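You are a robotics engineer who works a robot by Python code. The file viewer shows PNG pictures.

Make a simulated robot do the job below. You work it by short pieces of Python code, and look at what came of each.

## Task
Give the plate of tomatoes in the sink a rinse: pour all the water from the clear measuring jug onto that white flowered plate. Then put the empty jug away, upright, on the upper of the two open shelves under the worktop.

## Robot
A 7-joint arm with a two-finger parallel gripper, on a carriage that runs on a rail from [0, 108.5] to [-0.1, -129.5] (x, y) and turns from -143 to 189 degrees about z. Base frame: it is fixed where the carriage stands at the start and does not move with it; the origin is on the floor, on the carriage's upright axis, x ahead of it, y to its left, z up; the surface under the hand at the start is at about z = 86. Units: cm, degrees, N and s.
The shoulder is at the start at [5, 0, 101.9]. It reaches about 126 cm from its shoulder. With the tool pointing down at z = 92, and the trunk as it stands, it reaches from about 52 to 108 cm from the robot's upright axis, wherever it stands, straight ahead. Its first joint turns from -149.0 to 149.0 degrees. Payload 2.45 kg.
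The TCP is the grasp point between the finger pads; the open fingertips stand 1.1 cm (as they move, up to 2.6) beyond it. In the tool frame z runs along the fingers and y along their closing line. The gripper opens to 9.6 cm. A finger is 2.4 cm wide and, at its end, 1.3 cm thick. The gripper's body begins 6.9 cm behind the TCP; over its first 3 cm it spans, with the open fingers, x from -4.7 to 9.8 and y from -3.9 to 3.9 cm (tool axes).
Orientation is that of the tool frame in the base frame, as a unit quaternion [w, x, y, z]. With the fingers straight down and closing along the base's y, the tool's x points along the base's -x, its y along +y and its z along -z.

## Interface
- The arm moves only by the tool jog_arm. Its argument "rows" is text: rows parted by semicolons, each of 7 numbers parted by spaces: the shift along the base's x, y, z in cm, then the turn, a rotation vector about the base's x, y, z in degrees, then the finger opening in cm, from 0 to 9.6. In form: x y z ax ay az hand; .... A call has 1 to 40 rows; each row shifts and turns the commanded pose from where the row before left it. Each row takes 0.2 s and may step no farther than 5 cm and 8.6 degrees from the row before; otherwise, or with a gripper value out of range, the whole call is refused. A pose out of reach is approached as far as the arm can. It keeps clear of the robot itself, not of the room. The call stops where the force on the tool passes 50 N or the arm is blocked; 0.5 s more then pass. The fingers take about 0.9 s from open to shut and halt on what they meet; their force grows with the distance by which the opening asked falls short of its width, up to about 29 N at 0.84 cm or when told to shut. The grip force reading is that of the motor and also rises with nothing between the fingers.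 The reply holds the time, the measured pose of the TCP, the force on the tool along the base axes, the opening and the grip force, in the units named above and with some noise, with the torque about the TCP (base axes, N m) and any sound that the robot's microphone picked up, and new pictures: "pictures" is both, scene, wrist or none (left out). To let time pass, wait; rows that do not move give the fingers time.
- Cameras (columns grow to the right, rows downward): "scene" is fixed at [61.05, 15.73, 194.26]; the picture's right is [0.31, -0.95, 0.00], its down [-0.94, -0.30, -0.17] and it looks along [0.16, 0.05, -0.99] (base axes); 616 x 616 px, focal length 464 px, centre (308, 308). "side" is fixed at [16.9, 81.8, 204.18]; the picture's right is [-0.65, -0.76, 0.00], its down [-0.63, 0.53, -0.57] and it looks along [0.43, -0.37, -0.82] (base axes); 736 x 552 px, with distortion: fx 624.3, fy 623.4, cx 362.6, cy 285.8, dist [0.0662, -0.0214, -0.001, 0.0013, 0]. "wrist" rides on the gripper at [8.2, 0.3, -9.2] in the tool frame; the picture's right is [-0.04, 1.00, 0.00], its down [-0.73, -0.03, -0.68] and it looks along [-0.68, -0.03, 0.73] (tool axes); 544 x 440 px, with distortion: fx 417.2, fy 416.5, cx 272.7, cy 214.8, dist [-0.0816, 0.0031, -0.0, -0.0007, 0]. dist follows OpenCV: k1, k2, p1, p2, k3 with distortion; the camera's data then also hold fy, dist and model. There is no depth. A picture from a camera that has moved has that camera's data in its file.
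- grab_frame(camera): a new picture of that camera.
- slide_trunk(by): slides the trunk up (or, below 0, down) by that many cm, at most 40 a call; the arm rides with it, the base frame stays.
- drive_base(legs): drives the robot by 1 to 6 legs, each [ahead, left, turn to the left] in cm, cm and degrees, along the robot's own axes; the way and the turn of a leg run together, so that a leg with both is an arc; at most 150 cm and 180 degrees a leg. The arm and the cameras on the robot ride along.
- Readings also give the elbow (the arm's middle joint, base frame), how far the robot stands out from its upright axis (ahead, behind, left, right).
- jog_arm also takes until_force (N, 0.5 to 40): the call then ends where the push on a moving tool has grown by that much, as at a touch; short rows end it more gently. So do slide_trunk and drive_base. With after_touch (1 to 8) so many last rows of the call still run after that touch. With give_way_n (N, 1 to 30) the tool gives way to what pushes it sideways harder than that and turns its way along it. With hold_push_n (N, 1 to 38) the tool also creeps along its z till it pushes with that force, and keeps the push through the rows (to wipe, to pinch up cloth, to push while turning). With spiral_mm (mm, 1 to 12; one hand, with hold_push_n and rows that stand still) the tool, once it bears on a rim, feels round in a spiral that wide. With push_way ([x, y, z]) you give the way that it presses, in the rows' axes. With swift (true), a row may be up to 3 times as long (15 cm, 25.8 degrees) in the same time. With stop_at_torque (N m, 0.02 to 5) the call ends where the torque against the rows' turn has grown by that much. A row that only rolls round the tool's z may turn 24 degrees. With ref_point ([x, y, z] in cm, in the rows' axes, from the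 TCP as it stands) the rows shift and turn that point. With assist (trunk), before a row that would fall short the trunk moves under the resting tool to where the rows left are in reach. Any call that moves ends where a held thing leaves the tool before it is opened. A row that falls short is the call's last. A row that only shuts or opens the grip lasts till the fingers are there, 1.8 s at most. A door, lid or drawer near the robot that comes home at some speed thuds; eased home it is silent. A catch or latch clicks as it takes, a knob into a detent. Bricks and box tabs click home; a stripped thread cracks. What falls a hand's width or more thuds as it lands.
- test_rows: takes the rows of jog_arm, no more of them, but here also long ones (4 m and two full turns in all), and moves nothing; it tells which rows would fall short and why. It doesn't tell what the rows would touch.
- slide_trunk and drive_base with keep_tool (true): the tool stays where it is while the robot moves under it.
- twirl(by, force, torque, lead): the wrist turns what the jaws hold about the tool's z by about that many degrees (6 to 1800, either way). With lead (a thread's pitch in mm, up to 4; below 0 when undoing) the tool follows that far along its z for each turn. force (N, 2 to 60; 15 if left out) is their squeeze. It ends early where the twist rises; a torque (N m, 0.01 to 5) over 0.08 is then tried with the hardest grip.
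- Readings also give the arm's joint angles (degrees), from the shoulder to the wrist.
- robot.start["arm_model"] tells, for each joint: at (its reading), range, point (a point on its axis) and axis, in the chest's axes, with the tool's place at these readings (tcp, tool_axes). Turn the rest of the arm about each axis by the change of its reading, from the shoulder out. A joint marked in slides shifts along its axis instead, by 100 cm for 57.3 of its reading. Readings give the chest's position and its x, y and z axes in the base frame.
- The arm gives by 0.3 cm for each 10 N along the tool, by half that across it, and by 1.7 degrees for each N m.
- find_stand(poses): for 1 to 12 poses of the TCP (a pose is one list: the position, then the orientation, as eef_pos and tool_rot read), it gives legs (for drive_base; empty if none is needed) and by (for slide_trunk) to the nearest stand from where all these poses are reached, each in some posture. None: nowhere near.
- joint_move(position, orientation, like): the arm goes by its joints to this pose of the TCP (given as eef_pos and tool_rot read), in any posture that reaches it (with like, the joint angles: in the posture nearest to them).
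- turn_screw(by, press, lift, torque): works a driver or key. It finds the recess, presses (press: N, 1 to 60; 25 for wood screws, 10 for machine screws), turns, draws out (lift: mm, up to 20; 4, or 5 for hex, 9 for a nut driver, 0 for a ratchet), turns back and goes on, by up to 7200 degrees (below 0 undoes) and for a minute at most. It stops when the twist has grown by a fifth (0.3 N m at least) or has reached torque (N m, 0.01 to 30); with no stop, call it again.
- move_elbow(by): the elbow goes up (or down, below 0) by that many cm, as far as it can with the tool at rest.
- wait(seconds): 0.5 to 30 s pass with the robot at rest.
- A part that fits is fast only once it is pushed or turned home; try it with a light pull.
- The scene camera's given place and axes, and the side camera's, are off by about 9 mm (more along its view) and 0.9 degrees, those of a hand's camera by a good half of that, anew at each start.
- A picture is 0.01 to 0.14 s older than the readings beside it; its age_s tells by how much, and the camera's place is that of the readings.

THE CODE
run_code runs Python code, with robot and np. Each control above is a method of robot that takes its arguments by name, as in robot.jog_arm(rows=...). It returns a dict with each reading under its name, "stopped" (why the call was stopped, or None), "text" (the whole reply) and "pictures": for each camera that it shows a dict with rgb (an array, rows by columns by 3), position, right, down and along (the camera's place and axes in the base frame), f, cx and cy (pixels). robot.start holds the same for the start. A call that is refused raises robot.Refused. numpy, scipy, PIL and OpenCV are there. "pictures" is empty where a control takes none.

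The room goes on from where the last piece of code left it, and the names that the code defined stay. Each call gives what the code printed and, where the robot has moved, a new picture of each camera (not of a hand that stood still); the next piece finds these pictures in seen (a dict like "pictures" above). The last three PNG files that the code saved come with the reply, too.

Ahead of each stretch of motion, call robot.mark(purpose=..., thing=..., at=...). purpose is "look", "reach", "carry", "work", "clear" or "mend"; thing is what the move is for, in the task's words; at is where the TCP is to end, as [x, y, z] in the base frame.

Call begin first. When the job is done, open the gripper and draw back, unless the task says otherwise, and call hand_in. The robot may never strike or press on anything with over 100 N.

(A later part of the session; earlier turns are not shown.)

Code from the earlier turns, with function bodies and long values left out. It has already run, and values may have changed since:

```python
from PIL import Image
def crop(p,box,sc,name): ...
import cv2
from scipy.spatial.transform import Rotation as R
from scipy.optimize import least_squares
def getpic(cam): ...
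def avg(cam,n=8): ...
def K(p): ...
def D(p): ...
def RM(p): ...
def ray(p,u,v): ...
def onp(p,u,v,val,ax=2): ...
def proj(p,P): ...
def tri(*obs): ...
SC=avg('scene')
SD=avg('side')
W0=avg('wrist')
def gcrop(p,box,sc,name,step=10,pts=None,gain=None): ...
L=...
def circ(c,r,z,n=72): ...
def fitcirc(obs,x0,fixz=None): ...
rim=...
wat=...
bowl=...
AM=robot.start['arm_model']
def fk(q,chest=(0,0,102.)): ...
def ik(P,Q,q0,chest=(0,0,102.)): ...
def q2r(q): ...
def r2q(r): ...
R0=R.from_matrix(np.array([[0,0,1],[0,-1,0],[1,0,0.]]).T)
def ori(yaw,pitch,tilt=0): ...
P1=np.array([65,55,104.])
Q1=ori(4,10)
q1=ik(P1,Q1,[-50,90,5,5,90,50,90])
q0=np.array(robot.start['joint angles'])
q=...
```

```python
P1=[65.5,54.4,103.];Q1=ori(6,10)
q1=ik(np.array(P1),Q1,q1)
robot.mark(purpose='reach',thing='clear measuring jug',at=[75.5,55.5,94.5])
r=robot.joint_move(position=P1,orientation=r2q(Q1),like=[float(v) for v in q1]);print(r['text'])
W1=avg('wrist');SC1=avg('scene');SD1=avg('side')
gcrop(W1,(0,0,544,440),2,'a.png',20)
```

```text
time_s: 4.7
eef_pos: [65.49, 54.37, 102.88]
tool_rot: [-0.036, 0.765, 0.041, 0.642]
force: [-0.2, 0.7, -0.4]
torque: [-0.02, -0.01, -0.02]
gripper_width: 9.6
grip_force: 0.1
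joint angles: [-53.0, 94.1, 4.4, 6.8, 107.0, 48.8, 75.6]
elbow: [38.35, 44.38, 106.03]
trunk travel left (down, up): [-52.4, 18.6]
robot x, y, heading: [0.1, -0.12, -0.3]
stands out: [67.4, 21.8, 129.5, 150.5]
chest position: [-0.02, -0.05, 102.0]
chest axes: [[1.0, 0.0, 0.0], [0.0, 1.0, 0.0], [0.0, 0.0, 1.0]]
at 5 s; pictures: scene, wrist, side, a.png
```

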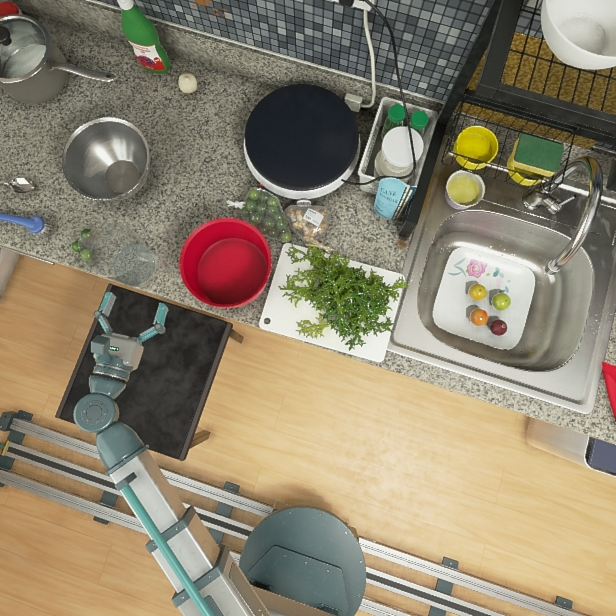

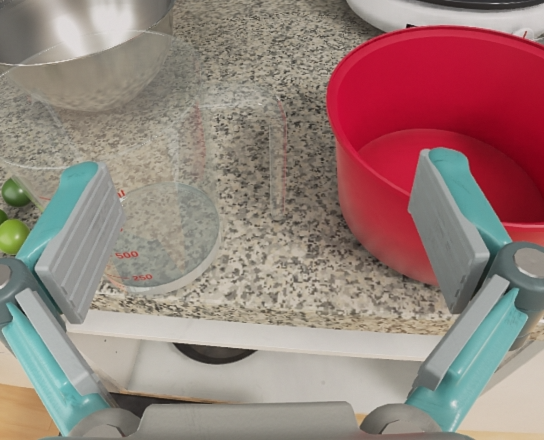

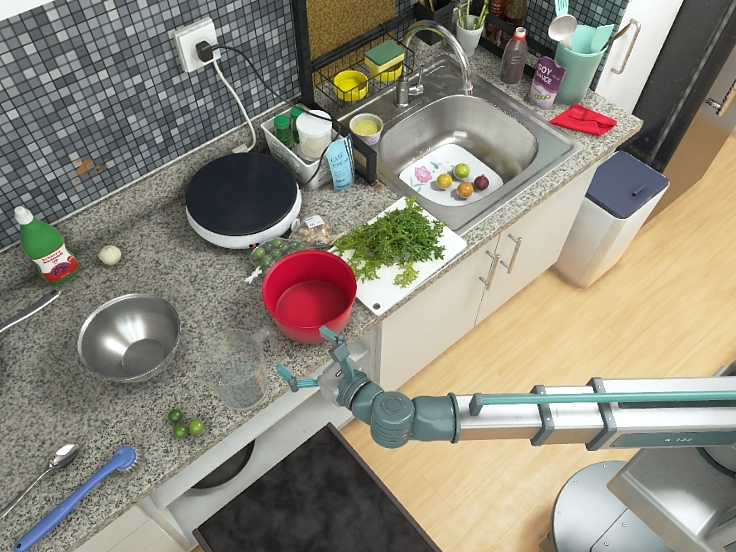

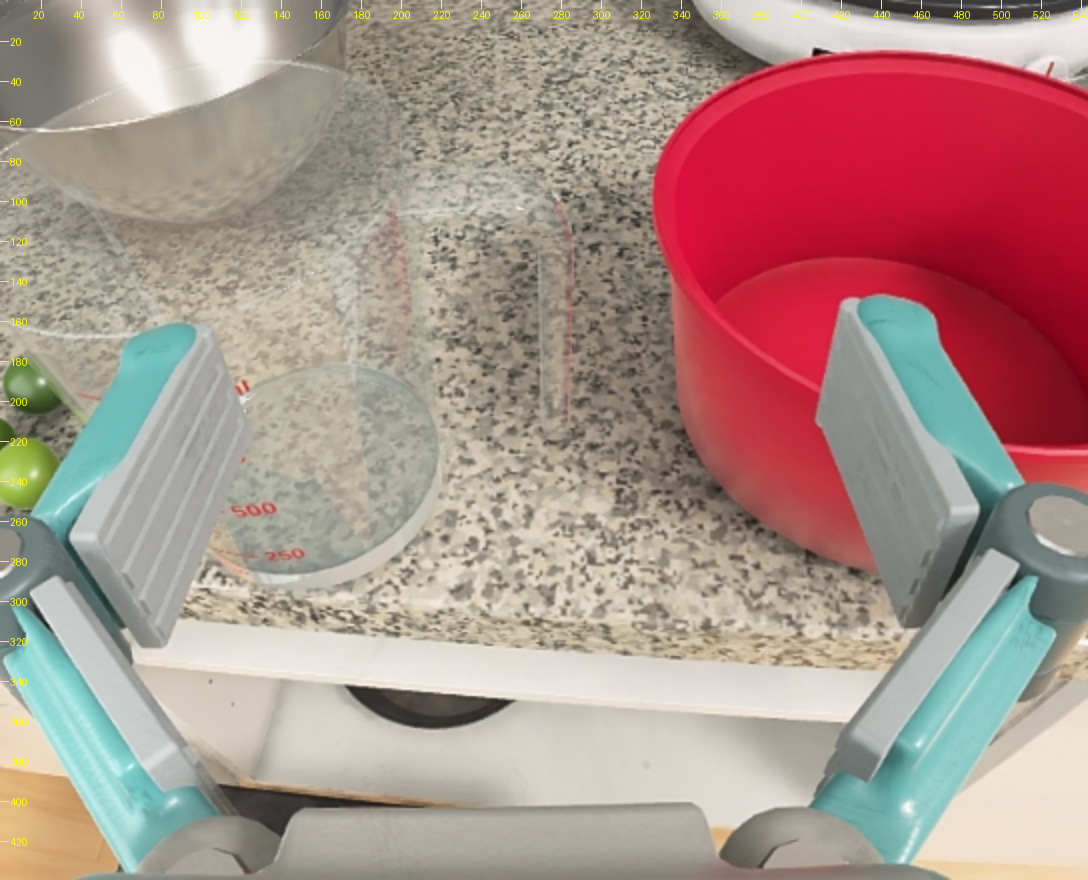

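```python
RD1=r
def ortho(p,x0,x1,y0,y1,z,res=0.1):
    xs=np.arange(x1,x0,-res);ys=np.arange(y1,y0,-res)
    Y,X=np.meshgrid(ys,xs);P=np.c_[X.ravel(),Y.ravel(),np.full(X.size,z)]
    c=(P-p['position'])@RM(p).T
    uv=proj(p,P).reshape(X.shape+(2,)).astype(np.float32)
    bad=((c[:,2]<1)|(np.hypot(c[:,0],c[:,1])>1.1*c[:,2])).reshape(X.shape);uv[bad]=-100
    return cv2.remap(p['rgb'],uv[...,0],uv[...,1],cv2.INTER_CUBIC),xs,ys
box=(68,136,-65,110)
O={k:ortho(p,*box,85.5)[0] for k,p in dict(SC=SC1,SD=SD1,W0=W0,W1=W1).items()};_,xs,ys=ortho(SC1,*box,85.5)
def bp(a):
    g=a.astype(np.float32).mean(2);return cv2.GaussianBlur(g,(0,0),1.5)-cv2.GaussianBlur(g,(0,0),5)
G={k:bp(v) for k,v in O.items()};PIC=dict(SC=SC1,SD=SD1,W0=W0,W1=W1)
M=[]
for a,b in [('SD','SC'),('W1','SC'),('W1','SD'),('W0','SC'),('W0','SD')]:
    n=0;h=22;s=25;out=[]
    for i in range(h+s,len(xs)-h-s,20):
        for j in range(h+s,len(ys)-h-s,20):
            c=O[a][i-h:i+h,j-h:j+h].astype(float)
            if (c.sum(2)==0).any(): continue
            lo=cv2.GaussianBlur(c,(0,0),5)
            if lo.std((0,1)).max()>13 or np.ptp(c.mean((0,1)))>30: continue
            t=G[a][i-h:i+h,j-h:j+h]
            if t.std()<6: continue
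            m=cv2.matchTemplate(G[b][i-h-s:i+h+s,j-h-s:j+h+s],t,cv2.TM_CCOEFF_NORMED)
            _,v,_,(u,w)=cv2.minMaxLoc(m)
            if v>0.7 and 0<u<2*s and 0<w<2*s:
                du=0.5*(m[w,u-1]-m[w,u+1])/(m[w,u-1]-2*v+m[w,u+1]);dw=0.5*(m[w-1,u]-m[w+1,u])/(m[w-1,u]-2*v+m[w+1,u])
                A=np.array([xs[i],ys[j],85.5]);B=A-np.array([w+dw-s,u+du-s,0])*0.1
                M.append((a,proj(PIC[a],A)[0],b,proj(PIC[b],B)[0]));out.append(np.r_[A[:2],(B-A)[:2]])
    out=np.array(out);print(a,b,len(out),out[::max(1,len(out)//6)] if len(out) else '')
gcrop(W1,(150,50,330,260),5,'a.png',10)
gcrop(SD1,(370,90,560,230),5,'b.png',10)
gcrop(SC1,(60,270,190,440),6,'c.png',10)
```

```text
SD SC 426 [[129.3   73.3    0.71  -0.73]
 [117.3   53.3    0.4   -0.85]
 [107.3   65.3    0.38  -0.78]
 [ 99.3   51.3    0.17  -0.82]
 [ 91.3   55.3    0.09  -0.78]
 [ 81.3   83.3    0.18  -0.54]]
W1 SC 134 [[113.3   71.3    1.21  -1.23]
 [109.3   63.3    0.98  -1.34]
 [105.3   55.3    0.77  -1.42]
 [ 99.3   63.3    0.73  -1.31]
 [ 93.3   59.3    0.57  -1.33]
 [ 85.3   77.3    0.62  -1.14]
 [ 73.3   57.3    0.3   -1.24]]
W1 SD 125 [[113.3   69.3    0.69  -0.5 ]
 [109.3   57.3    0.57  -0.57]
 [103.3   57.3    0.5   -0.56]
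 [ 95.3   65.3    0.45  -0.58]
 [ 89.3   61.3    0.41  -0.57]
 [ 85.3   71.3    0.42  -0.58]
 [ 75.3   59.3    0.39  -0.56]]
W0 SC 67 [[129.3   55.3    0.44  -1.04]
 [107.3   19.3    0.24  -0.99]
 [103.3   19.3    0.23  -0.98]
 [101.3   19.3    0.22  -0.97]
 [ 99.3   19.3    0.21  -0.95]
 [ 97.3   19.3    0.21  -0.94]
 [ 95.3    7.3    0.11  -1.01]]
W0 SD 64 [[129.3   55.3   -0.15  -0.11]
 [107.3   19.3    0.23   0.17]
 [103.3   21.3    0.25   0.11]
 [101.3   41.3    0.65  -2.4 ]
 [ 99.3   51.3    0.27   0.04]
 [ 97.3   51.3    0.27   0.06]
 [ 95.3   13.3    0.37   0.15]]
at 5 s; pictures: a.png, b.png, c.png
```

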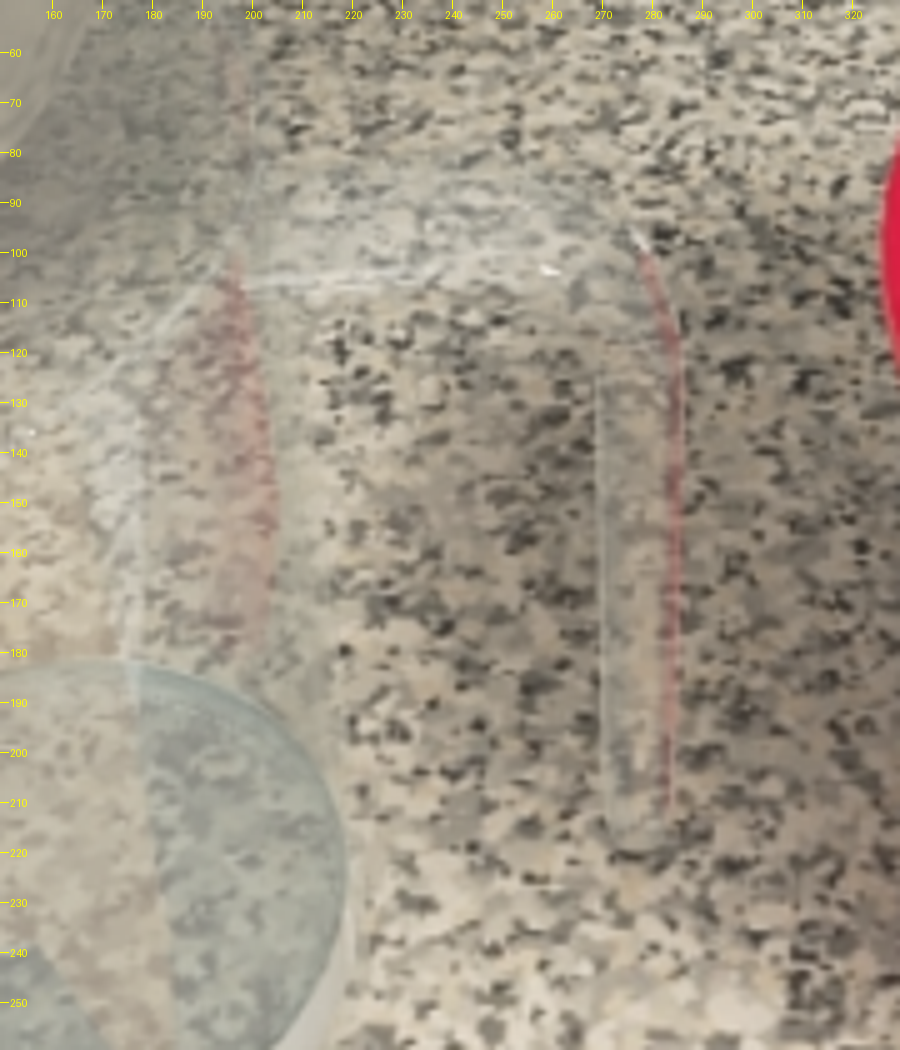

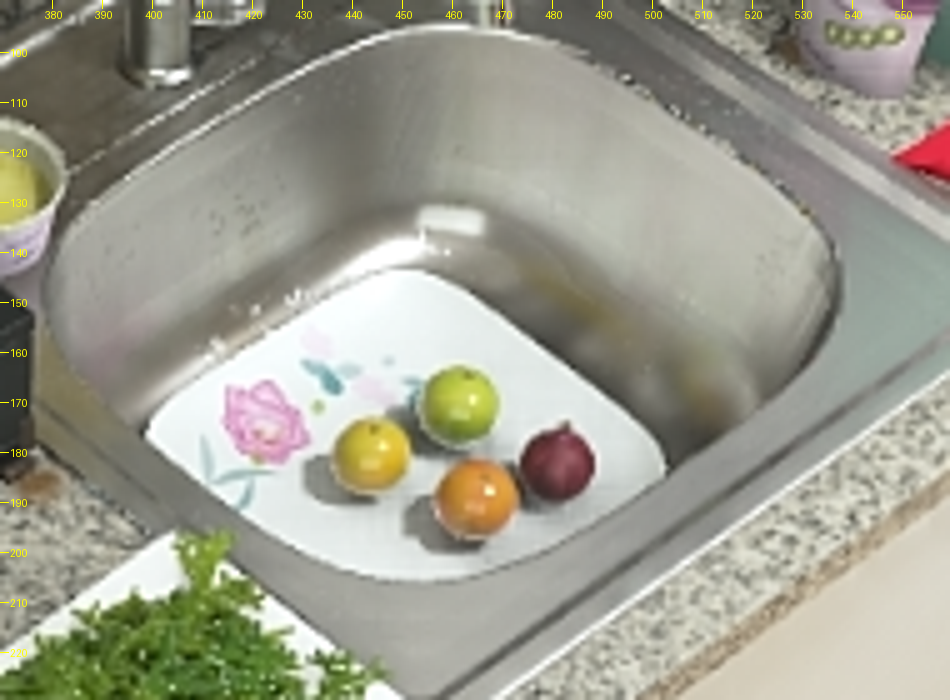

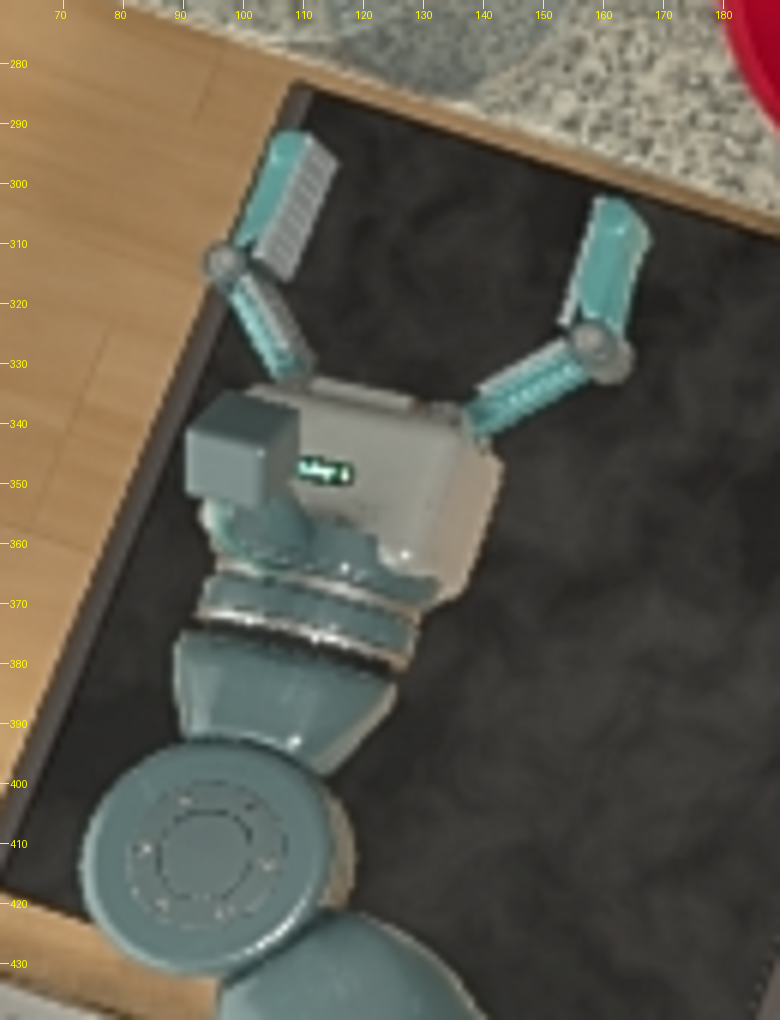

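```python
def adj(p,x):
    q=dict(p);Rm=RM(p);q['position']=np.array(p['position'])+Rm.T@x[:3]
    Rn=R.from_rotvec(np.radians(x[3:6])).as_matrix().T@Rm
    q['right'],q['down'],q['along']=Rn;return q
def toolcam(p,rd):
    Q=q2r(rd['tool_rot']).inv();q=dict(p);q['position']=Q.apply(np.array(p['position'])-rd['eef_pos'])
    for k in('right','down','along'): q[k]=Q.apply(np.array(p[k]))
    return q
WT=toolcam(robot.start['pictures']['wrist'],robot.start);print(WT['position'],toolcam(W1,RD1)['position'])
def nrm(p,uv): 
    x=cv2.undistortPoints(np.array(uv,float).reshape(-1,1,2),K(p),D(p))[:,0];return np.c_[x,np.ones(len(x))]
def groups(M):
    g={}
    for a,ua,b,ub in M: g.setdefault((a,b),[]).append(np.r_[ua,ub])
    return {k:(nrm(PIC[k[0]],np.array(v)[:,:2]),nrm(PIC[k[1]],np.array(v)[:,2:])) for k,v in g.items()}
GR=groups(M)
def cams(x): return {k:adj(p,x[0:6] if k.startswith('SC') else x[6:12] if k.startswith('SD') else x[12:18]) for k,p in PIC.items()}
def pl(p,n,z):
    d=n@RM(p);return (p['position']+d*((z-p['position'][2])/d[:,2])[:,None])[:,:2]
PAD=[((104,165),(419.5,152)),((125,215),(407.5,206)),((50,270),(475,256)),((82,320),(452,311))]
EX=[[('SC',477,291),('SD',443.6,180.6)],[('SC',501,301),('SD',461.4,170.4)],[('SC',478.6,316.3),('SD',464.6,189.2)],[('SC',498,326.8),('SD',480.8,182.3)],
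[('SC',231.3,323.5),('SD',329.5,421.5)],[('SC',108,282.7),('SD',192.3,529.8)],[('SC',85.8,254.2),('SD',196,426.2),('W1',12,235.5)]]
Qt=q2r(RD1['tool_rot']);Pt=np.array(RD1['eef_pos'])
def resid(x):
    C=cams(x);res=[x[0:3]/[.6,.6,.9],x[3:6]/.6,x[6:9]/[.6,.6,.9],x[9:12]/.6,x[12:15]/[.35,.35,.5],x[15:18]/.35,[(x[18]-86)/0.5]]
    for (a,b),(na,nb) in GR.items():
        e=(pl(C[a],na,x[18])-pl(C[b],nb,x[18]));m=np.linalg.norm(e,axis=1,keepdims=True)
        res.append((e/np.sqrt(1+m/0.05)/0.08).ravel())
    for o in EX:
        rs=[ray(C[k],u,v) for k,u,v in o];X=tri(*[(C[k],u,v) for k,u,v in o])[0]
        for k,u,v in o: res.append((proj(C[k],X)[0]-[u,v])/1.0)
    w=adj(WT,x[12:18]);hw,z0,z1=x[19:22]
    for (l,rr),(px,pz) in zip(PAD,[(hw,z0),(-hw,z0),(hw,z1),(-hw,z1)]):
        res.append((proj(w,[[px,-4.8,pz],[px,4.8,pz]])-[l,rr]).ravel()/2.5)
    kx,ky,kz=x[22:25]
    res.append((proj(w,[kx,ky,kz])[0]-[530,256.5])/1.5)
    res.append((proj(C['SC'],Pt+Qt.apply([[kx,-ky,kz],[kx,ky,kz]]))-[[96.8,312.5],[158,326]]).ravel()/0.6)
    return np.concatenate(res)
s=least_squares(resid,np.r_[np.zeros(18),86,1.1,1.1,-2.7,1.3,6,-3]);XC=s.x;print(XC[:6],XC[6:12],XC[12:18],XC[18:],s.cost)
print(np.sqrt(np.diag(np.linalg.inv(s.jac.T@s.jac))))
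C=cams(XC)
for (a,b),(na,nb) in GR.items(): print(a,b,np.median(np.linalg.norm(pl(C[a],na,XC[18])-pl(C[b],nb,XC[18]),axis=1)))
for o in EX: print(tri(*[(C[k],u,v) for k,u,v in o]))
for k,(a,b) in L.items(): print(k,*tri((C['SC'],*a),(C['SD'],*b)))
```

```text
[ 8.26  0.33 -9.24] [ 8.31  0.27 -9.32]
[-0.58 -0.43  1.47 -0.12 -0.42 -0.07] [ 0.33 -0.19  0.02 -0.24 -0.11  0.28] [ 0.34  0.11  0.1   0.39 -0.04  0.32] [85.71  1.05  1.07 -3.14  1.15  6.05 -3.31] 236.98040889541107
[0.12 0.12 0.28 0.05 0.03 0.06 0.15 0.1  0.38 0.04 0.04 0.05 0.03 0.05 0.08 0.02 0.04 0.06 0.1  0.03 0.09 0.08 0.1  0.07 0.1 ]
SD SC 0.010823454373685478
W1 SC 0.010707134502347365
W1 SD 0.010062496359625195
W0 SC 0.01049737685684111
W0 SD 0.013295628862635776
(array([ 97.9 , -17.27,  73.41]), [0.06, 0.06])
(array([ 97.21, -23.76,  73.67]), [0.02, 0.02])
(array([ 91.53, -19.3 ,  73.56]), [0.03, 0.03])
(array([ 90.48, -24.79,  73.4 ]), [0.02, 0.02])
(array([72.01, 46.87, 45.45]), [0.04, 0.04])
(array([72.02, 89.06, 46.34]), [0.09, 0.09])
(array([73.9 , 76.41, 87.16]), [0.07, 0.04, 0.04])
lime1 [78.63 78.44 87.26] [0.21, 0.21]
lime2 [75.06 79.26 87.45] [0.15, 0.15]
lime3 [73.91 76.44 87.27] [0.11, 0.11]
garlic [122.59  68.97  87.86] [0.03, 0.03]
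stool1 [72.01 46.87 45.45] [0.04, 0.04]
stool2 [72.02 89.06 46.34] [0.09, 0.09]
sinkc [ 75.08 -44.6   86.38] [0.2, 0.2]
outlet [ 98.14 -22.2  100.93] [0.1, 0.1]
rust [99.75  6.51 86.31] [0.02, 0.02]
tapbase [119.53 -20.06  85.72] [0.17, 0.17]
lever [118.22 -25.38  96.43] [0.07, 0.07]
at 5 s; pictures: none, as the robot has not moved
```

```python
sc,sd,w1=C['SC'],C['SD'],C['W1']
rim=fitcirc([(sd,[(208,340.5),(220,332),(234,329),(241,329.7),(250,332.5),(259,368),(252,375.5),(245,380),(233,383.8),(219,383.7)]),(sc,[(114,276.3),(129.5,269.5),(123.5,224),(92,268.3)]),(w1,[(135,30),(168,35),(20,165),(55,168),(150,138),(185,113),(20,64)])],[76,64,6,99])
print('rim',rim)
print('base',fitcirc([(sd,[(225,405),(232,408.7),(242,409.7),(252,406.8),(260,400),(266,390)]),(w1,[(140,294),(165,292),(195,275),(215,255),(222,230)])],[76,64,4.7,85],85.9))
print('water',fitcirc([(sd,[(220,379),(227,369),(235,365),(245,363.5),(255,365.5)]),(sc,[(113.3,265),(119,251.5),(135,243.3)]),(w1,[(140,187),(170,182),(200,190),(215,207)])],[76,64,5,88]))
print('handle corner',tri((sc,152.8,260.8),(sd,267.3,332.3),(w1,259,103.5)))
print('spout',tri((sc,77.5,241.5),(sd,198,377)))
for x in (75.3,76.2,77.1): print(x,[onp(w1,u,v,x,0) for u,v in [(269,125),(286,125),(270,212),(284,212),(277,220),(214,150),(230,104),(230,83),(230,109)]])
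# shelf edge: plane intersections
def plane(p,a,b):
    o,d1=ray(p,*a);_,d2=ray(p,*b);n=np.cross(d1,d2);return n/np.linalg.norm(n),o
def hit(p,uv,pln):
    o,d=ray(p,*uv);n,q=pln;return o+d*((q-o)@n)/(d@n)
pe=plane(w1,(70,331),(420,359))
print('shelf',[hit(sd,uv,pe) for uv in [(366.8,348.7),(157.5,508.3)]])
print('dot',tri((w1,322.5,382),(sd,304,431)))
print('edge',[onp(sc,u,v,85.7) for u,v in [(30,254),(240,321),(380,367),(530,416)]])
print('bowl',fitcirc([(sd,[(262,290),(272,265),(310,249),(345,262),(357,285),(345,311),(305,327),(272,314)]),(sc,[(179,262),(190,233),(222,217),(190,291),(225,306.5)]),(w1,[(325,100),(350,55),(440,24),(340,150)])],[79,41,10,95]))
gcrop(W1,(40,290,544,420),2.5,'a.png',20)
```

```text
rim (array([ 75.06,  64.57,   5.85, 100.22]), np.float64(0.10621904158905361))
base (array([75.42, 64.74,  4.87, 85.  ]), np.float64(0.0796823617845329))
water (array([75.31, 64.67,  4.93, 87.16]), np.float64(0.07890446946296668))
handle corner (array([75.67, 56.06, 98.72]), [0.12, 0.16, 0.12])
spout (array([ 74.58,  71.57, 100.99]), [0.37, 0.37])
75.3 [array([75.3 , 55.46, 97.7 ]), array([75.3 , 54.53, 97.74]), array([75.3 , 55.78, 90.02]), array([75.3 , 54.82, 90.09]), array([75.3 , 55.33, 89.14]), array([75.3 , 58.81, 95.69]), array([75.3 , 57.44, 99.05]), array([ 75.3 ,  57.28, 100.35]), array([75.3 , 57.48, 98.72])]
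76.2 [array([76.2 , 55.59, 96.94]), array([76.2 , 54.62, 96.98]), array([76.2 , 55.93, 88.86]), array([76.2 , 54.92, 88.94]), array([76.2 , 55.46, 87.93]), array([76.2 , 59.12, 94.83]), array([76.2 , 57.67, 98.36]), array([76.2 , 57.5 , 99.72]), array([76.2 , 57.71, 98.01])]
77.1 [array([77.1 , 55.72, 96.18]), array([77.1 , 54.7 , 96.22]), array([77.1 , 56.08, 87.7 ]), array([77.1 , 55.02, 87.78]), array([77.1 , 55.58, 86.73]), array([77.1 , 59.42, 93.96]), array([77.1 , 57.9 , 97.66]), array([77.1 , 57.73, 99.09]), array([77.1 , 57.95, 97.3 ])]
shelf [array([76.99, 29.48, 58.29]), array([76.61, 91.87, 58.95])]
dot (array([85.05, 48.56, 16.09]), [0.03, 0.03])
edge [array([70.01, 90.09, 85.7 ]), array([70.29, 36.82, 85.7 ]), array([70.19,  2.79, 85.7 ]), array([ 70.14, -32.31,  85.7 ])]
bowl (array([80.81, 42.37,  9.98, 95.65]), np.float64(0.15814326160382824))
at 5 s; pictures: a.png
```

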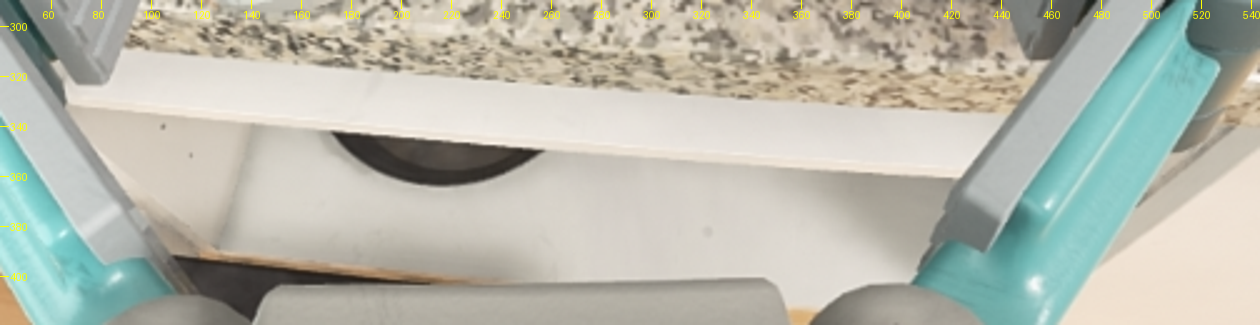

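```python
from scipy.spatial.transform import Slerp
from scipy.interpolate import CubicSpline, PchipInterpolator
CMD=[np.array(P1,float),Q1]
def ease(n):
    t=np.arange(1,n+1)/n;return t*t*(3-2*t)
def mkrows(poses,g):
    P,Q=CMD;rows=[];g=np.broadcast_to(g,(len(poses),))
    for (p,q),gi in zip(poses,g):
        rows.append(np.r_[np.array(p)-P,np.degrees((q*Q.inv()).as_rotvec()),gi]);P,Q=np.array(p),q
    return np.array(rows)
def txt(rows): return '; '.join(' '.join('%.4f'%v for v in r) for r in rows)
def run(poses,g,**kw):
    global LAST
    rows=mkrows(poses,g);r=robot.jog_arm(rows=txt(rows),**kw);LAST=r
    if r['stopped']: CMD[:]=[np.array(r['eef_pos']),q2r(r['tool_rot'])]
    else: CMD[:]=[np.array(poses[-1][0]),poses[-1][1]]
    print(r['text']);print('err',np.array(r['eef_pos'])-poses[-1][0],np.degrees((q2r(r['tool_rot'])*poses[-1][1].inv()).as_rotvec()))
    return r
def bez(ctrl,Q,n):
    from math import comb
    c=np.array([CMD[0]]+list(ctrl),float);m=len(c)-1;sl=Slerp([0,1],R.concatenate([CMD[1],Q]))
    return [(sum(comb(m,i)*s**i*(1-s)**(m-i)*c[i] for i in range(m+1)),sl(min(s,1))) for s in ease(n)]
def look():
    return adj(avg('scene',5),XC[0:6]),adj(avg('side',5),XC[6:12]),adj(avg('wrist',5),XC[12:18])
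QG=ori(8,10,-2.3)
robot.mark(purpose='reach',thing='clear measuring jug',at=[76.2,55.25,94.0])
r=run(bez([[67,54.2,97],[70.5,54.45,95.3]],QG,9),[7.5,5.5,3.5]+[2.6]*6);RD2=r
sc2,sd2,w2=look()
gcrop(w2,(100,0,440,300),3.4,'a.png',20)
```

```text
time_s: 6.8
eef_pos: [70.5, 54.47, 95.32]
tool_rot: [-0.058, 0.765, 0.041, 0.64]
force: [0.0, 0.3, -0.2]
torque: [0.0, 0.0, -0.02]
gripper_width: 2.56
grip_force: 0.1
joint angles: [-49.2, 87.6, 5.1, 7.5, 102.3, 41.3, 84.4]
elbow: [43.09, 43.99, 99.48]
joints allow a turn about the tool's z of: [80.0, -250.0]
trunk travel left (down, up): [-52.4, 18.6]
robot x, y, heading: [0.1, -0.12, -0.3]
stands out: [73.6, 21.8, 129.5, 150.5]
chest position: [-0.02, -0.05, 102.0]
chest axes: [[1.0, 0.0, 0.0], [0.0, 1.0, 0.0], [0.0, 0.0, 1.0]]
err [0.   0.02 0.02] [-0.22 -0.01 -0.12]
at 7 s; pictures: scene, wrist, side, a.png
```

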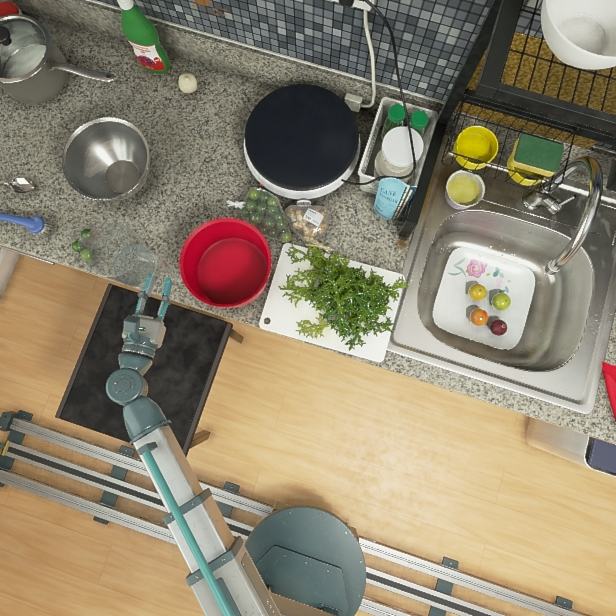

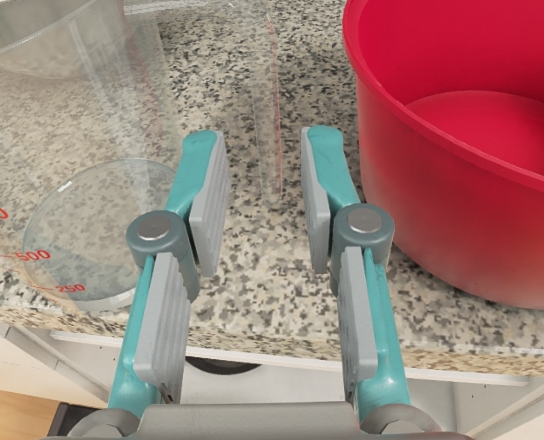

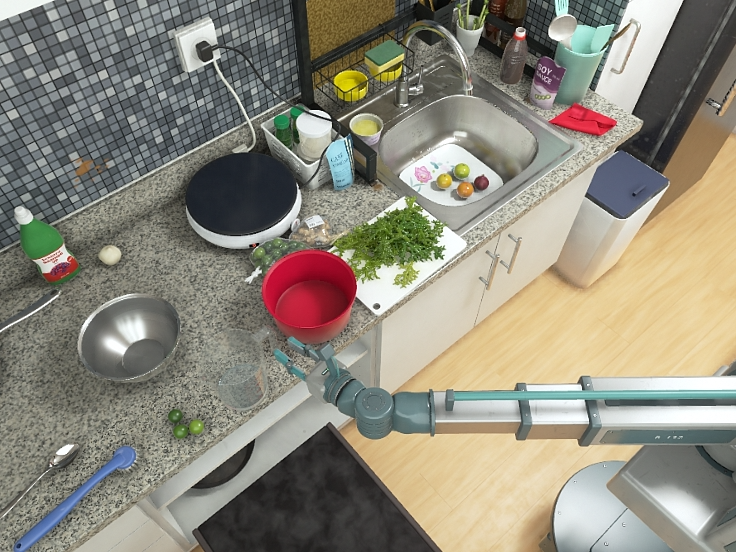

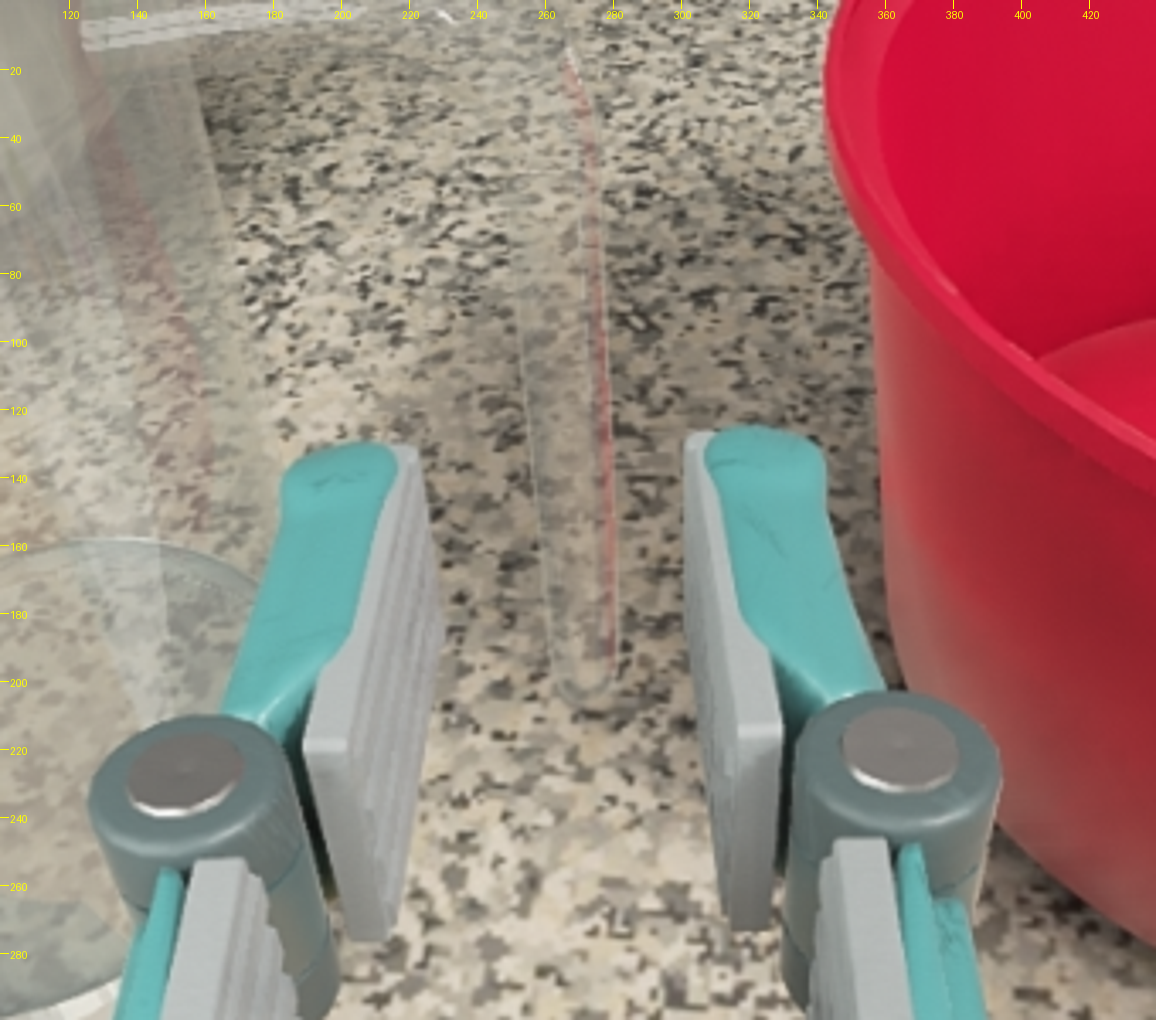

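```python
def intool(X,rd): return q2r(rd['tool_rot']).inv().apply(np.array(X)-rd['eef_pos'])
for nm,a,b in [('barTop',(277.5,125),(262.5,50)),('barEnd',(277,219),(271.5,208)),('hl',(259,103.5),(231,4.5)),('root',(199,107),(124,11))]:
    X,e=tri((w1,*a),(w2,*b));print(nm,X,e,intool(X,RD2))
for uv in [(249,50),(276,50),(254,120),(279,120),(262,195),(281.5,195)]:
    X=onp(w2,*uv,76.3,0);print(uv,X,intool(X,RD2))
print([onp(w2,*uv,99) for uv in [(124,13),(170,9),(195,6)]])
```

```text
barTop [76.39 55.24 96.73] [0.12, 0.12] [ 2.42 -0.    5.6 ]
barEnd [74.41 55.26 90.22] [0.14, 0.14] [-4.33 -0.06  4.81]
hl [75.94 56.07 98.6 ] [0.06, 0.06] [ 4.17 -0.96  4.96]
root [74.68 59.04 99.19] [0.13, 0.13] [ 4.49 -4.09  4.04]
(249, 50) [76.3  55.83 96.72] [ 2.39 -0.6   5.6 ]
(276, 50) [76.3  54.85 96.71] [2.4  0.37 5.46]
(254, 120) [76.3  56.02 93.49] [-0.79 -0.67  6.19]
(279, 120) [76.3  54.97 93.52] [-0.75  0.37  6.04]
(262, 195) [76.3  56.18 88.63] [-5.58 -0.65  7.06]
(281.5, 195) [76.3  55.18 88.7 ] [-5.5   0.34  6.9 ]
[array([74.74, 59.22, 99.  ]), array([74.87, 57.75, 99.  ]), array([75.  , 56.99, 99.  ])]
at 7 s; pictures: none, as the robot has not moved
```

```python
PG=[75.8,55.3,94.1]
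robot.mark(purpose='reach',thing='clear measuring jug',at=PG)
ps=bez([PG],QG,6);ps+=[ps[-1]]*3
r=run(ps,[2.6]*6+[1.8,1.2,0]);RD3=r
sc3,sd3,w3=look()
gcrop(w3,(0,0,544,440),2,'a.png',20)
```

```text
time_s: 9.4
eef_pos: [75.85, 55.31, 94.23]
tool_rot: [-0.057, 0.765, 0.04, 0.641]
force: [0.1, 0.1, 0.1]
mean force: [0.07, -0.18, 0.34]
torque: [-0.01, -0.01, -0.02]
gripper_width: 0.91
grip_force: 28.6
joint angles: [-46.4, 86.7, 6.4, 8.7, 101.9, 38.6, 84.8]
elbow: [47.79, 44.75, 98.34]
joints allow a turn about the tool's z of: [80.0, -250.0]
trunk travel left (down, up): [-52.4, 18.6]
robot x, y, heading: [0.1, -0.12, -0.3]
stands out: [78.8, 21.8, 129.5, 150.5]
chest position: [-0.02, -0.05, 102.0]
chest axes: [[1.0, 0.0, 0.0], [0.0, 1.0, 0.0], [0.0, 0.0, 1.0]]
err [0.05 0.01 0.13] [-0.23 -0.09 -0.29]
at 9 s; pictures: scene, wrist, side, a.png
```

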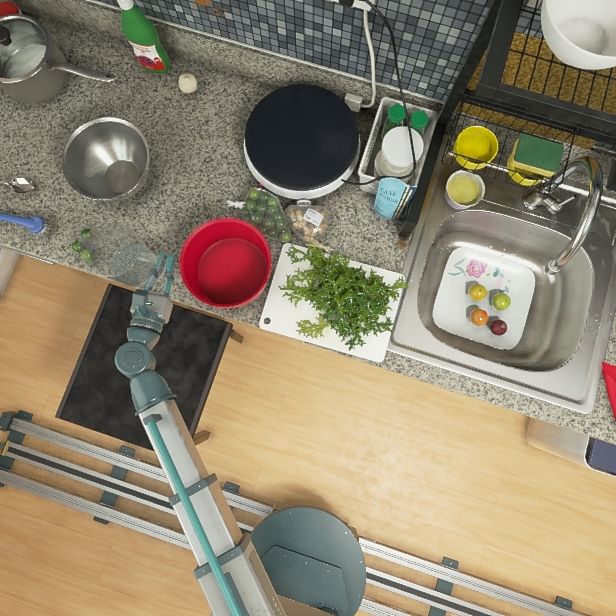

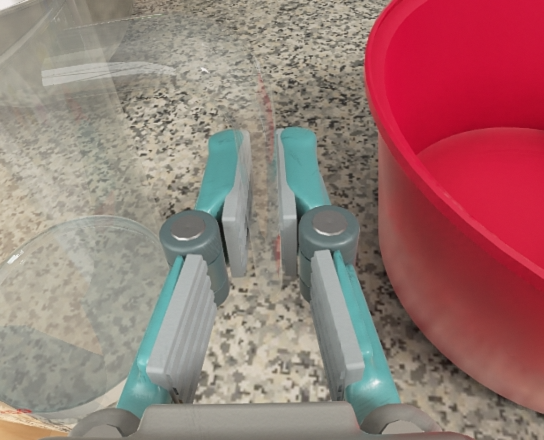

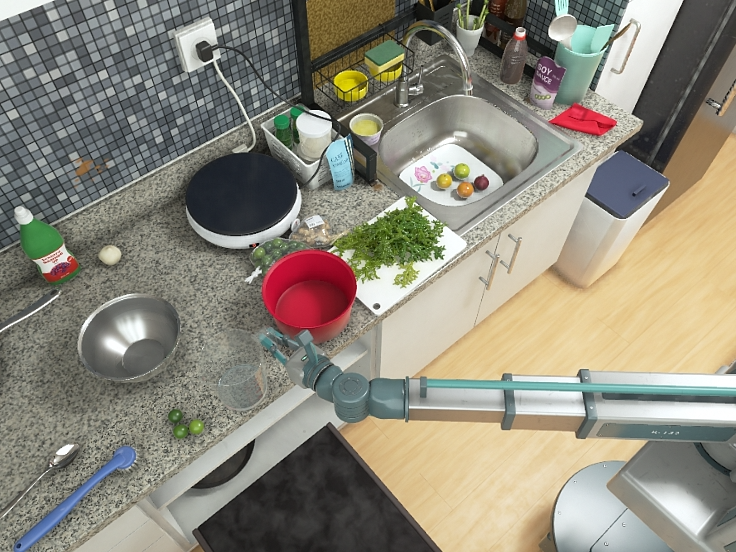

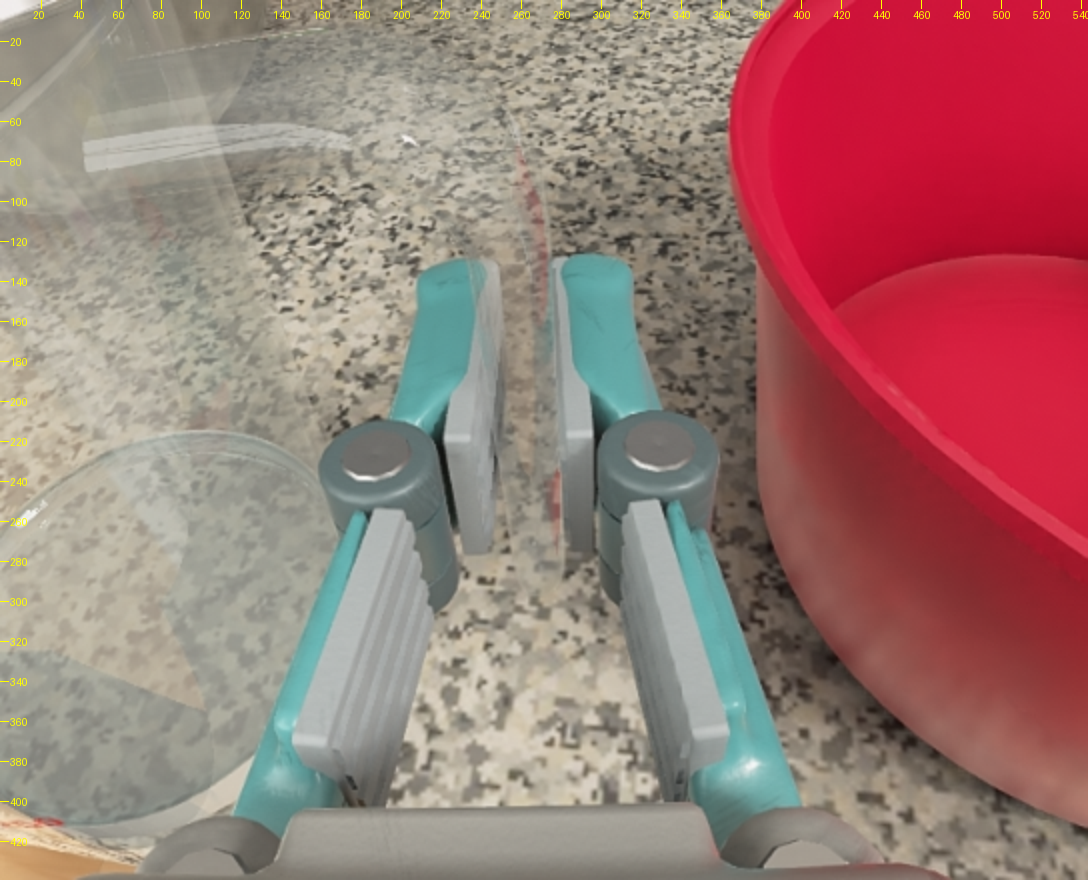

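```python
from matplotlib.path import Path as MPath
```

```text
Traceback (most recent call last):
  File "code13", line 2, in <module>
    from matplotlib.path import Path as MPath
ModuleNotFoundError: No module named 'matplotlib'
at 9 s; pictures: none, as the robot has not moved
```

```python
sinkpx=[(470,209),(455,212),(443,221),(434,237),(426,258),(419,282),(416.5,300),(419,318),(428,332),(442,343),(465,353),(490,361),(515,367),(540,371),(556,369),(570,360),(580,343),(587,318),(592,290),(592,268),(586,252),(573,239),(555,229),(530,221),(500,213),(483,209.5)]
SINK=np.array([onp(sc,u,v,85.8)[:2] for u,v in sinkpx]);print(SINK.T)
print('plate',[onp(sc,u,v,73.5) for u,v in [(483,298),(497,255),(529,308),(473,339),(439,283)]])
# tap arc in the vertical plane through base and outlet
b=np.array([119.5,-20.06,86]);o=np.array([98.14,-22.2,100.9]);n=np.cross(o-b,[0,0,1]);n/=np.linalg.norm(n)
TAP=np.array([hit(sd,uv,(n,b)) for uv in [(468,93),(467.5,78),(465,63),(458,46),(448,33),(437,26),(425,24),(413,28),(406,38),(403,55),(402,80)]]);print(TAP)
TAP=np.concatenate([np.linspace(TAP[i],TAP[i+1],10) for i in range(len(TAP)-1)])
def JR(yaw,tilt): return R.from_euler('z',yaw,degrees=True)*R.from_euler('x',-tilt,degrees=True)
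QJ=ori(0,10,-2.3)
LIP=np.array([0.55,16.3,6.0])
JUG=np.concatenate([circ([0.55,9.3],4.9+1.0*t,-8.5+14.5*t,36) for t in np.linspace(0,1,12)]+[[LIP],np.linspace([1.4,3.5,5.5],[1.4,0,4.5],4),np.linspace([1.4,-.5,4],[1.4,-.3,-6],8)])
def boxpts(x,y,z,n=5): return np.array(np.meshgrid(np.linspace(*x,n),np.linspace(*y,n),np.linspace(*z,n))).reshape(3,-1).T
GRIP=QJ.apply(np.concatenate([boxpts((-1.2,1.2),(-2,2),(-2,2.6)),boxpts((-1.2,1.2),(-3,3),(-7,-1.5)),boxpts((-4.7,4.7),(-4,4),(-25,-6.9),7),boxpts((4,9.8),(-1.6,1.6),(-12,-7.5))]))
cont=SINK.astype(np.float32).reshape(-1,1,2)
def clear(P,J):
    X=P+J.apply(np.r_[JUG,GRIP])
    dt=np.min(np.linalg.norm(X[:,None]-TAP[None],axis=2))-1.3
    lo=X[X[:,2]<93];ds=7
    for x in lo:
        d=cv2.pointPolygonTest(cont,(float(x[0]),float(x[1])),True);h=x[2]-86.3
        ds=min(ds,np.hypot(d,h) if d>0 and h>0 else d+0.12*h if d>0 else h)
    return round(dt,1),round(ds,1)
for yaw,lip in [(-35,(92.6,-20.4,87)),(-35,(94,-18,86)),(-30,(93.5,-18,84)),(-20,(93.5,-18.5,82)),(-10,(93.5,-19,81)),(0,(93.5,-19,81))]:
    out=[];q=[0,90,7,7,90,30,20]
    for t in (60,70,80,90,110):
        J=JR(yaw,t);P=np.array(lip)-J.apply(LIP);q=ik(P,J*QJ,q);out.append((t,*map(float,clear(P,J)),q[4:].round().tolist()))
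    print(yaw,lip,out)
```

```text
[[113.22 111.38 108.3  103.77  98.19  92.06  87.74  83.82  81.32  79.86  79.27  79.27  79.71  80.59  82.15  85.13  89.65  95.84 102.69 107.89 111.28
  113.48 114.59 114.71 114.46 114.06]
 [ -7.01  -3.77  -1.62  -0.64  -0.22  -0.24  -0.86  -2.57  -5.44  -9.19 -14.81 -20.7  -26.45 -32.06 -35.41 -37.98 -39.29 -39.55 -39.22 -38.08 -35.89
  -32.25 -27.62 -21.47 -14.13 -10.02]]
plate [array([ 96.6 , -19.17,  73.5 ]), array([108.97, -19.77,  73.5 ]), array([ 97.72, -31.16,  73.5 ]), array([ 85.42, -19.43,  73.5 ]), array([96.93, -7.21, 73.5 ])]
[[ 98.26 -22.19 100.9 ]
 [ 99.13 -22.1  104.89]
 [100.52 -21.96 108.44]
 [103.22 -21.69 111.77]
 [106.58 -21.35 113.65]
 [110.02 -21.01 113.92]
 [113.68 -20.64 112.81]
 [117.33 -20.28 110.1 ]
 [119.38 -20.07 106.38]
 [120.04 -20.01 101.1 ]
 [119.87 -20.02  93.38]]
-35 (92.6, -20.4, 87) [(60, 7.3, -1.9, [98.0, 29.0, 26.0]), (70, 5.4, 0.1, [97.0, 32.0, 16.0]), (80, 3.6, 1.8, [95.0, 35.0, 8.0]), (90, 2.2, 3.9, [92.0, 37.0, -0.0]), (110, 1.8, 7.0, [86.0, 41.0, -15.0])]
-35 (94, -18, 86) [(60, 5.9, 0.4, [96.0, 32.0, 28.0]), (70, 4.2, 1.2, [95.0, 34.0, 18.0]), (80, 2.9, 2.5, [93.0, 37.0, 10.0]), (90, 2.8, 4.3, [91.0, 39.0, 1.0]), (110, 2.1, 7.0, [86.0, 43.0, -14.0])]
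-30 (93.5, -18, 84) [(60, 7.3, 0.5, [94.0, 25.0, 30.0]), (70, 5.7, 0.9, [93.0, 27.0, 21.0]), (80, 4.7, 1.9, [91.0, 30.0, 12.0]), (90, 4.1, 3.3, [89.0, 33.0, 4.0]), (110, 2.9, 7.0, [83.0, 37.0, -11.0])]
-20 (93.5, -18.5, 82) [(60, 8.5, 1.7, [88.0, 11.0, 35.0]), (70, 6.9, 2.3, [88.0, 14.0, 25.0]), (80, 5.0, 3.0, [86.0, 16.0, 17.0]), (90, 3.7, 4.0, [83.0, 19.0, 10.0]), (110, 2.7, 6.5, [75.0, 24.0, -3.0])]
-10 (93.5, -19, 81) [(60, 9.1, 0.9, [112.0, -3.0, 9.0]), (70, 6.9, 2.8, [184.0, -1.0, -72.0]), (80, 5.0, 3.9, [232.0, -4.0, -130.0]), (90, 3.3, 5.0, [238.0, -6.0, -145.0]), (110, 2.4, 5.5, [234.0, -12.0, -162.0])]
0 (93.5, -19, 81) [(60, 8.6, 1.2, [92.0, -15.0, 28.0]), (70, 6.2, 2.9, [95.0, -13.0, 16.0]), (80, 4.3, 4.2, [101.0, -10.0, 0.0]), (90, 2.4, 5.4, [113.0, -8.0, -21.0]), (110, 2.4, 5.5, [153.0, -8.0, -81.0])]
at 9 s; pictures: none, as the robot has not moved
```

```python
robot.mark(purpose='carry',thing='clear measuring jug',at=[81.5,-25.5,101.5])
r=run(bez([[75.8,55.5,101],[75.8,54.5,107.5]],JR(6,0)*QJ,9),0);RD4=r
sc4,sd4,w4=look()
Image.fromarray(np.hstack([w3['rgb'][:,:330],w4['rgb'][:,:330]])).resize((1320,880),Image.BICUBIC).save('a.png')
def jugpts(rd,pts): 
    return np.array(rd['eef_pos'])+(q2r(rd['tool_rot'])*QJ.inv()).apply(pts)
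OUT=np.r_[circ([.55,9.3],4.9,-8.5,24),circ([.55,9.3],5.9,6,24),[LIP]]
gcrop(sd4,(170,230,320,380),7,'b.png',10,pts=proj(sd4,jugpts(r,OUT)))
```

```text
time_s: 11.6
eef_pos: [75.89, 54.53, 107.48]
tool_rot: [-0.049, 0.764, 0.026, 0.642]
force: [0.1, 0.0, -3.1]
torque: [-0.24, -0.02, -0.03]
gripper_width: 0.91
grip_force: 28.8
joint angles: [-46.4, 97.3, 6.5, 8.7, 112.7, 43.4, 70.7]
elbow: [47.6, 44.97, 109.82]
joints allow a turn about the tool's z of: [100.0, -240.0]
trunk travel left (down, up): [-52.4, 18.6]
robot x, y, heading: [0.1, -0.12, -0.3]
stands out: [78.7, 21.9, 129.5, 150.5]
chest position: [-0.01, -0.04, 102.0]
chest axes: [[1.0, 0.0, -0.0002], [0.0, 1.0, -0.0001], [0.0002, 0.0001, 1.0]]
err [ 0.09  0.03 -0.02] [ 0.1  -0.19 -0.11]
at 12 s; pictures: scene, wrist, side, a.png, b.png
```

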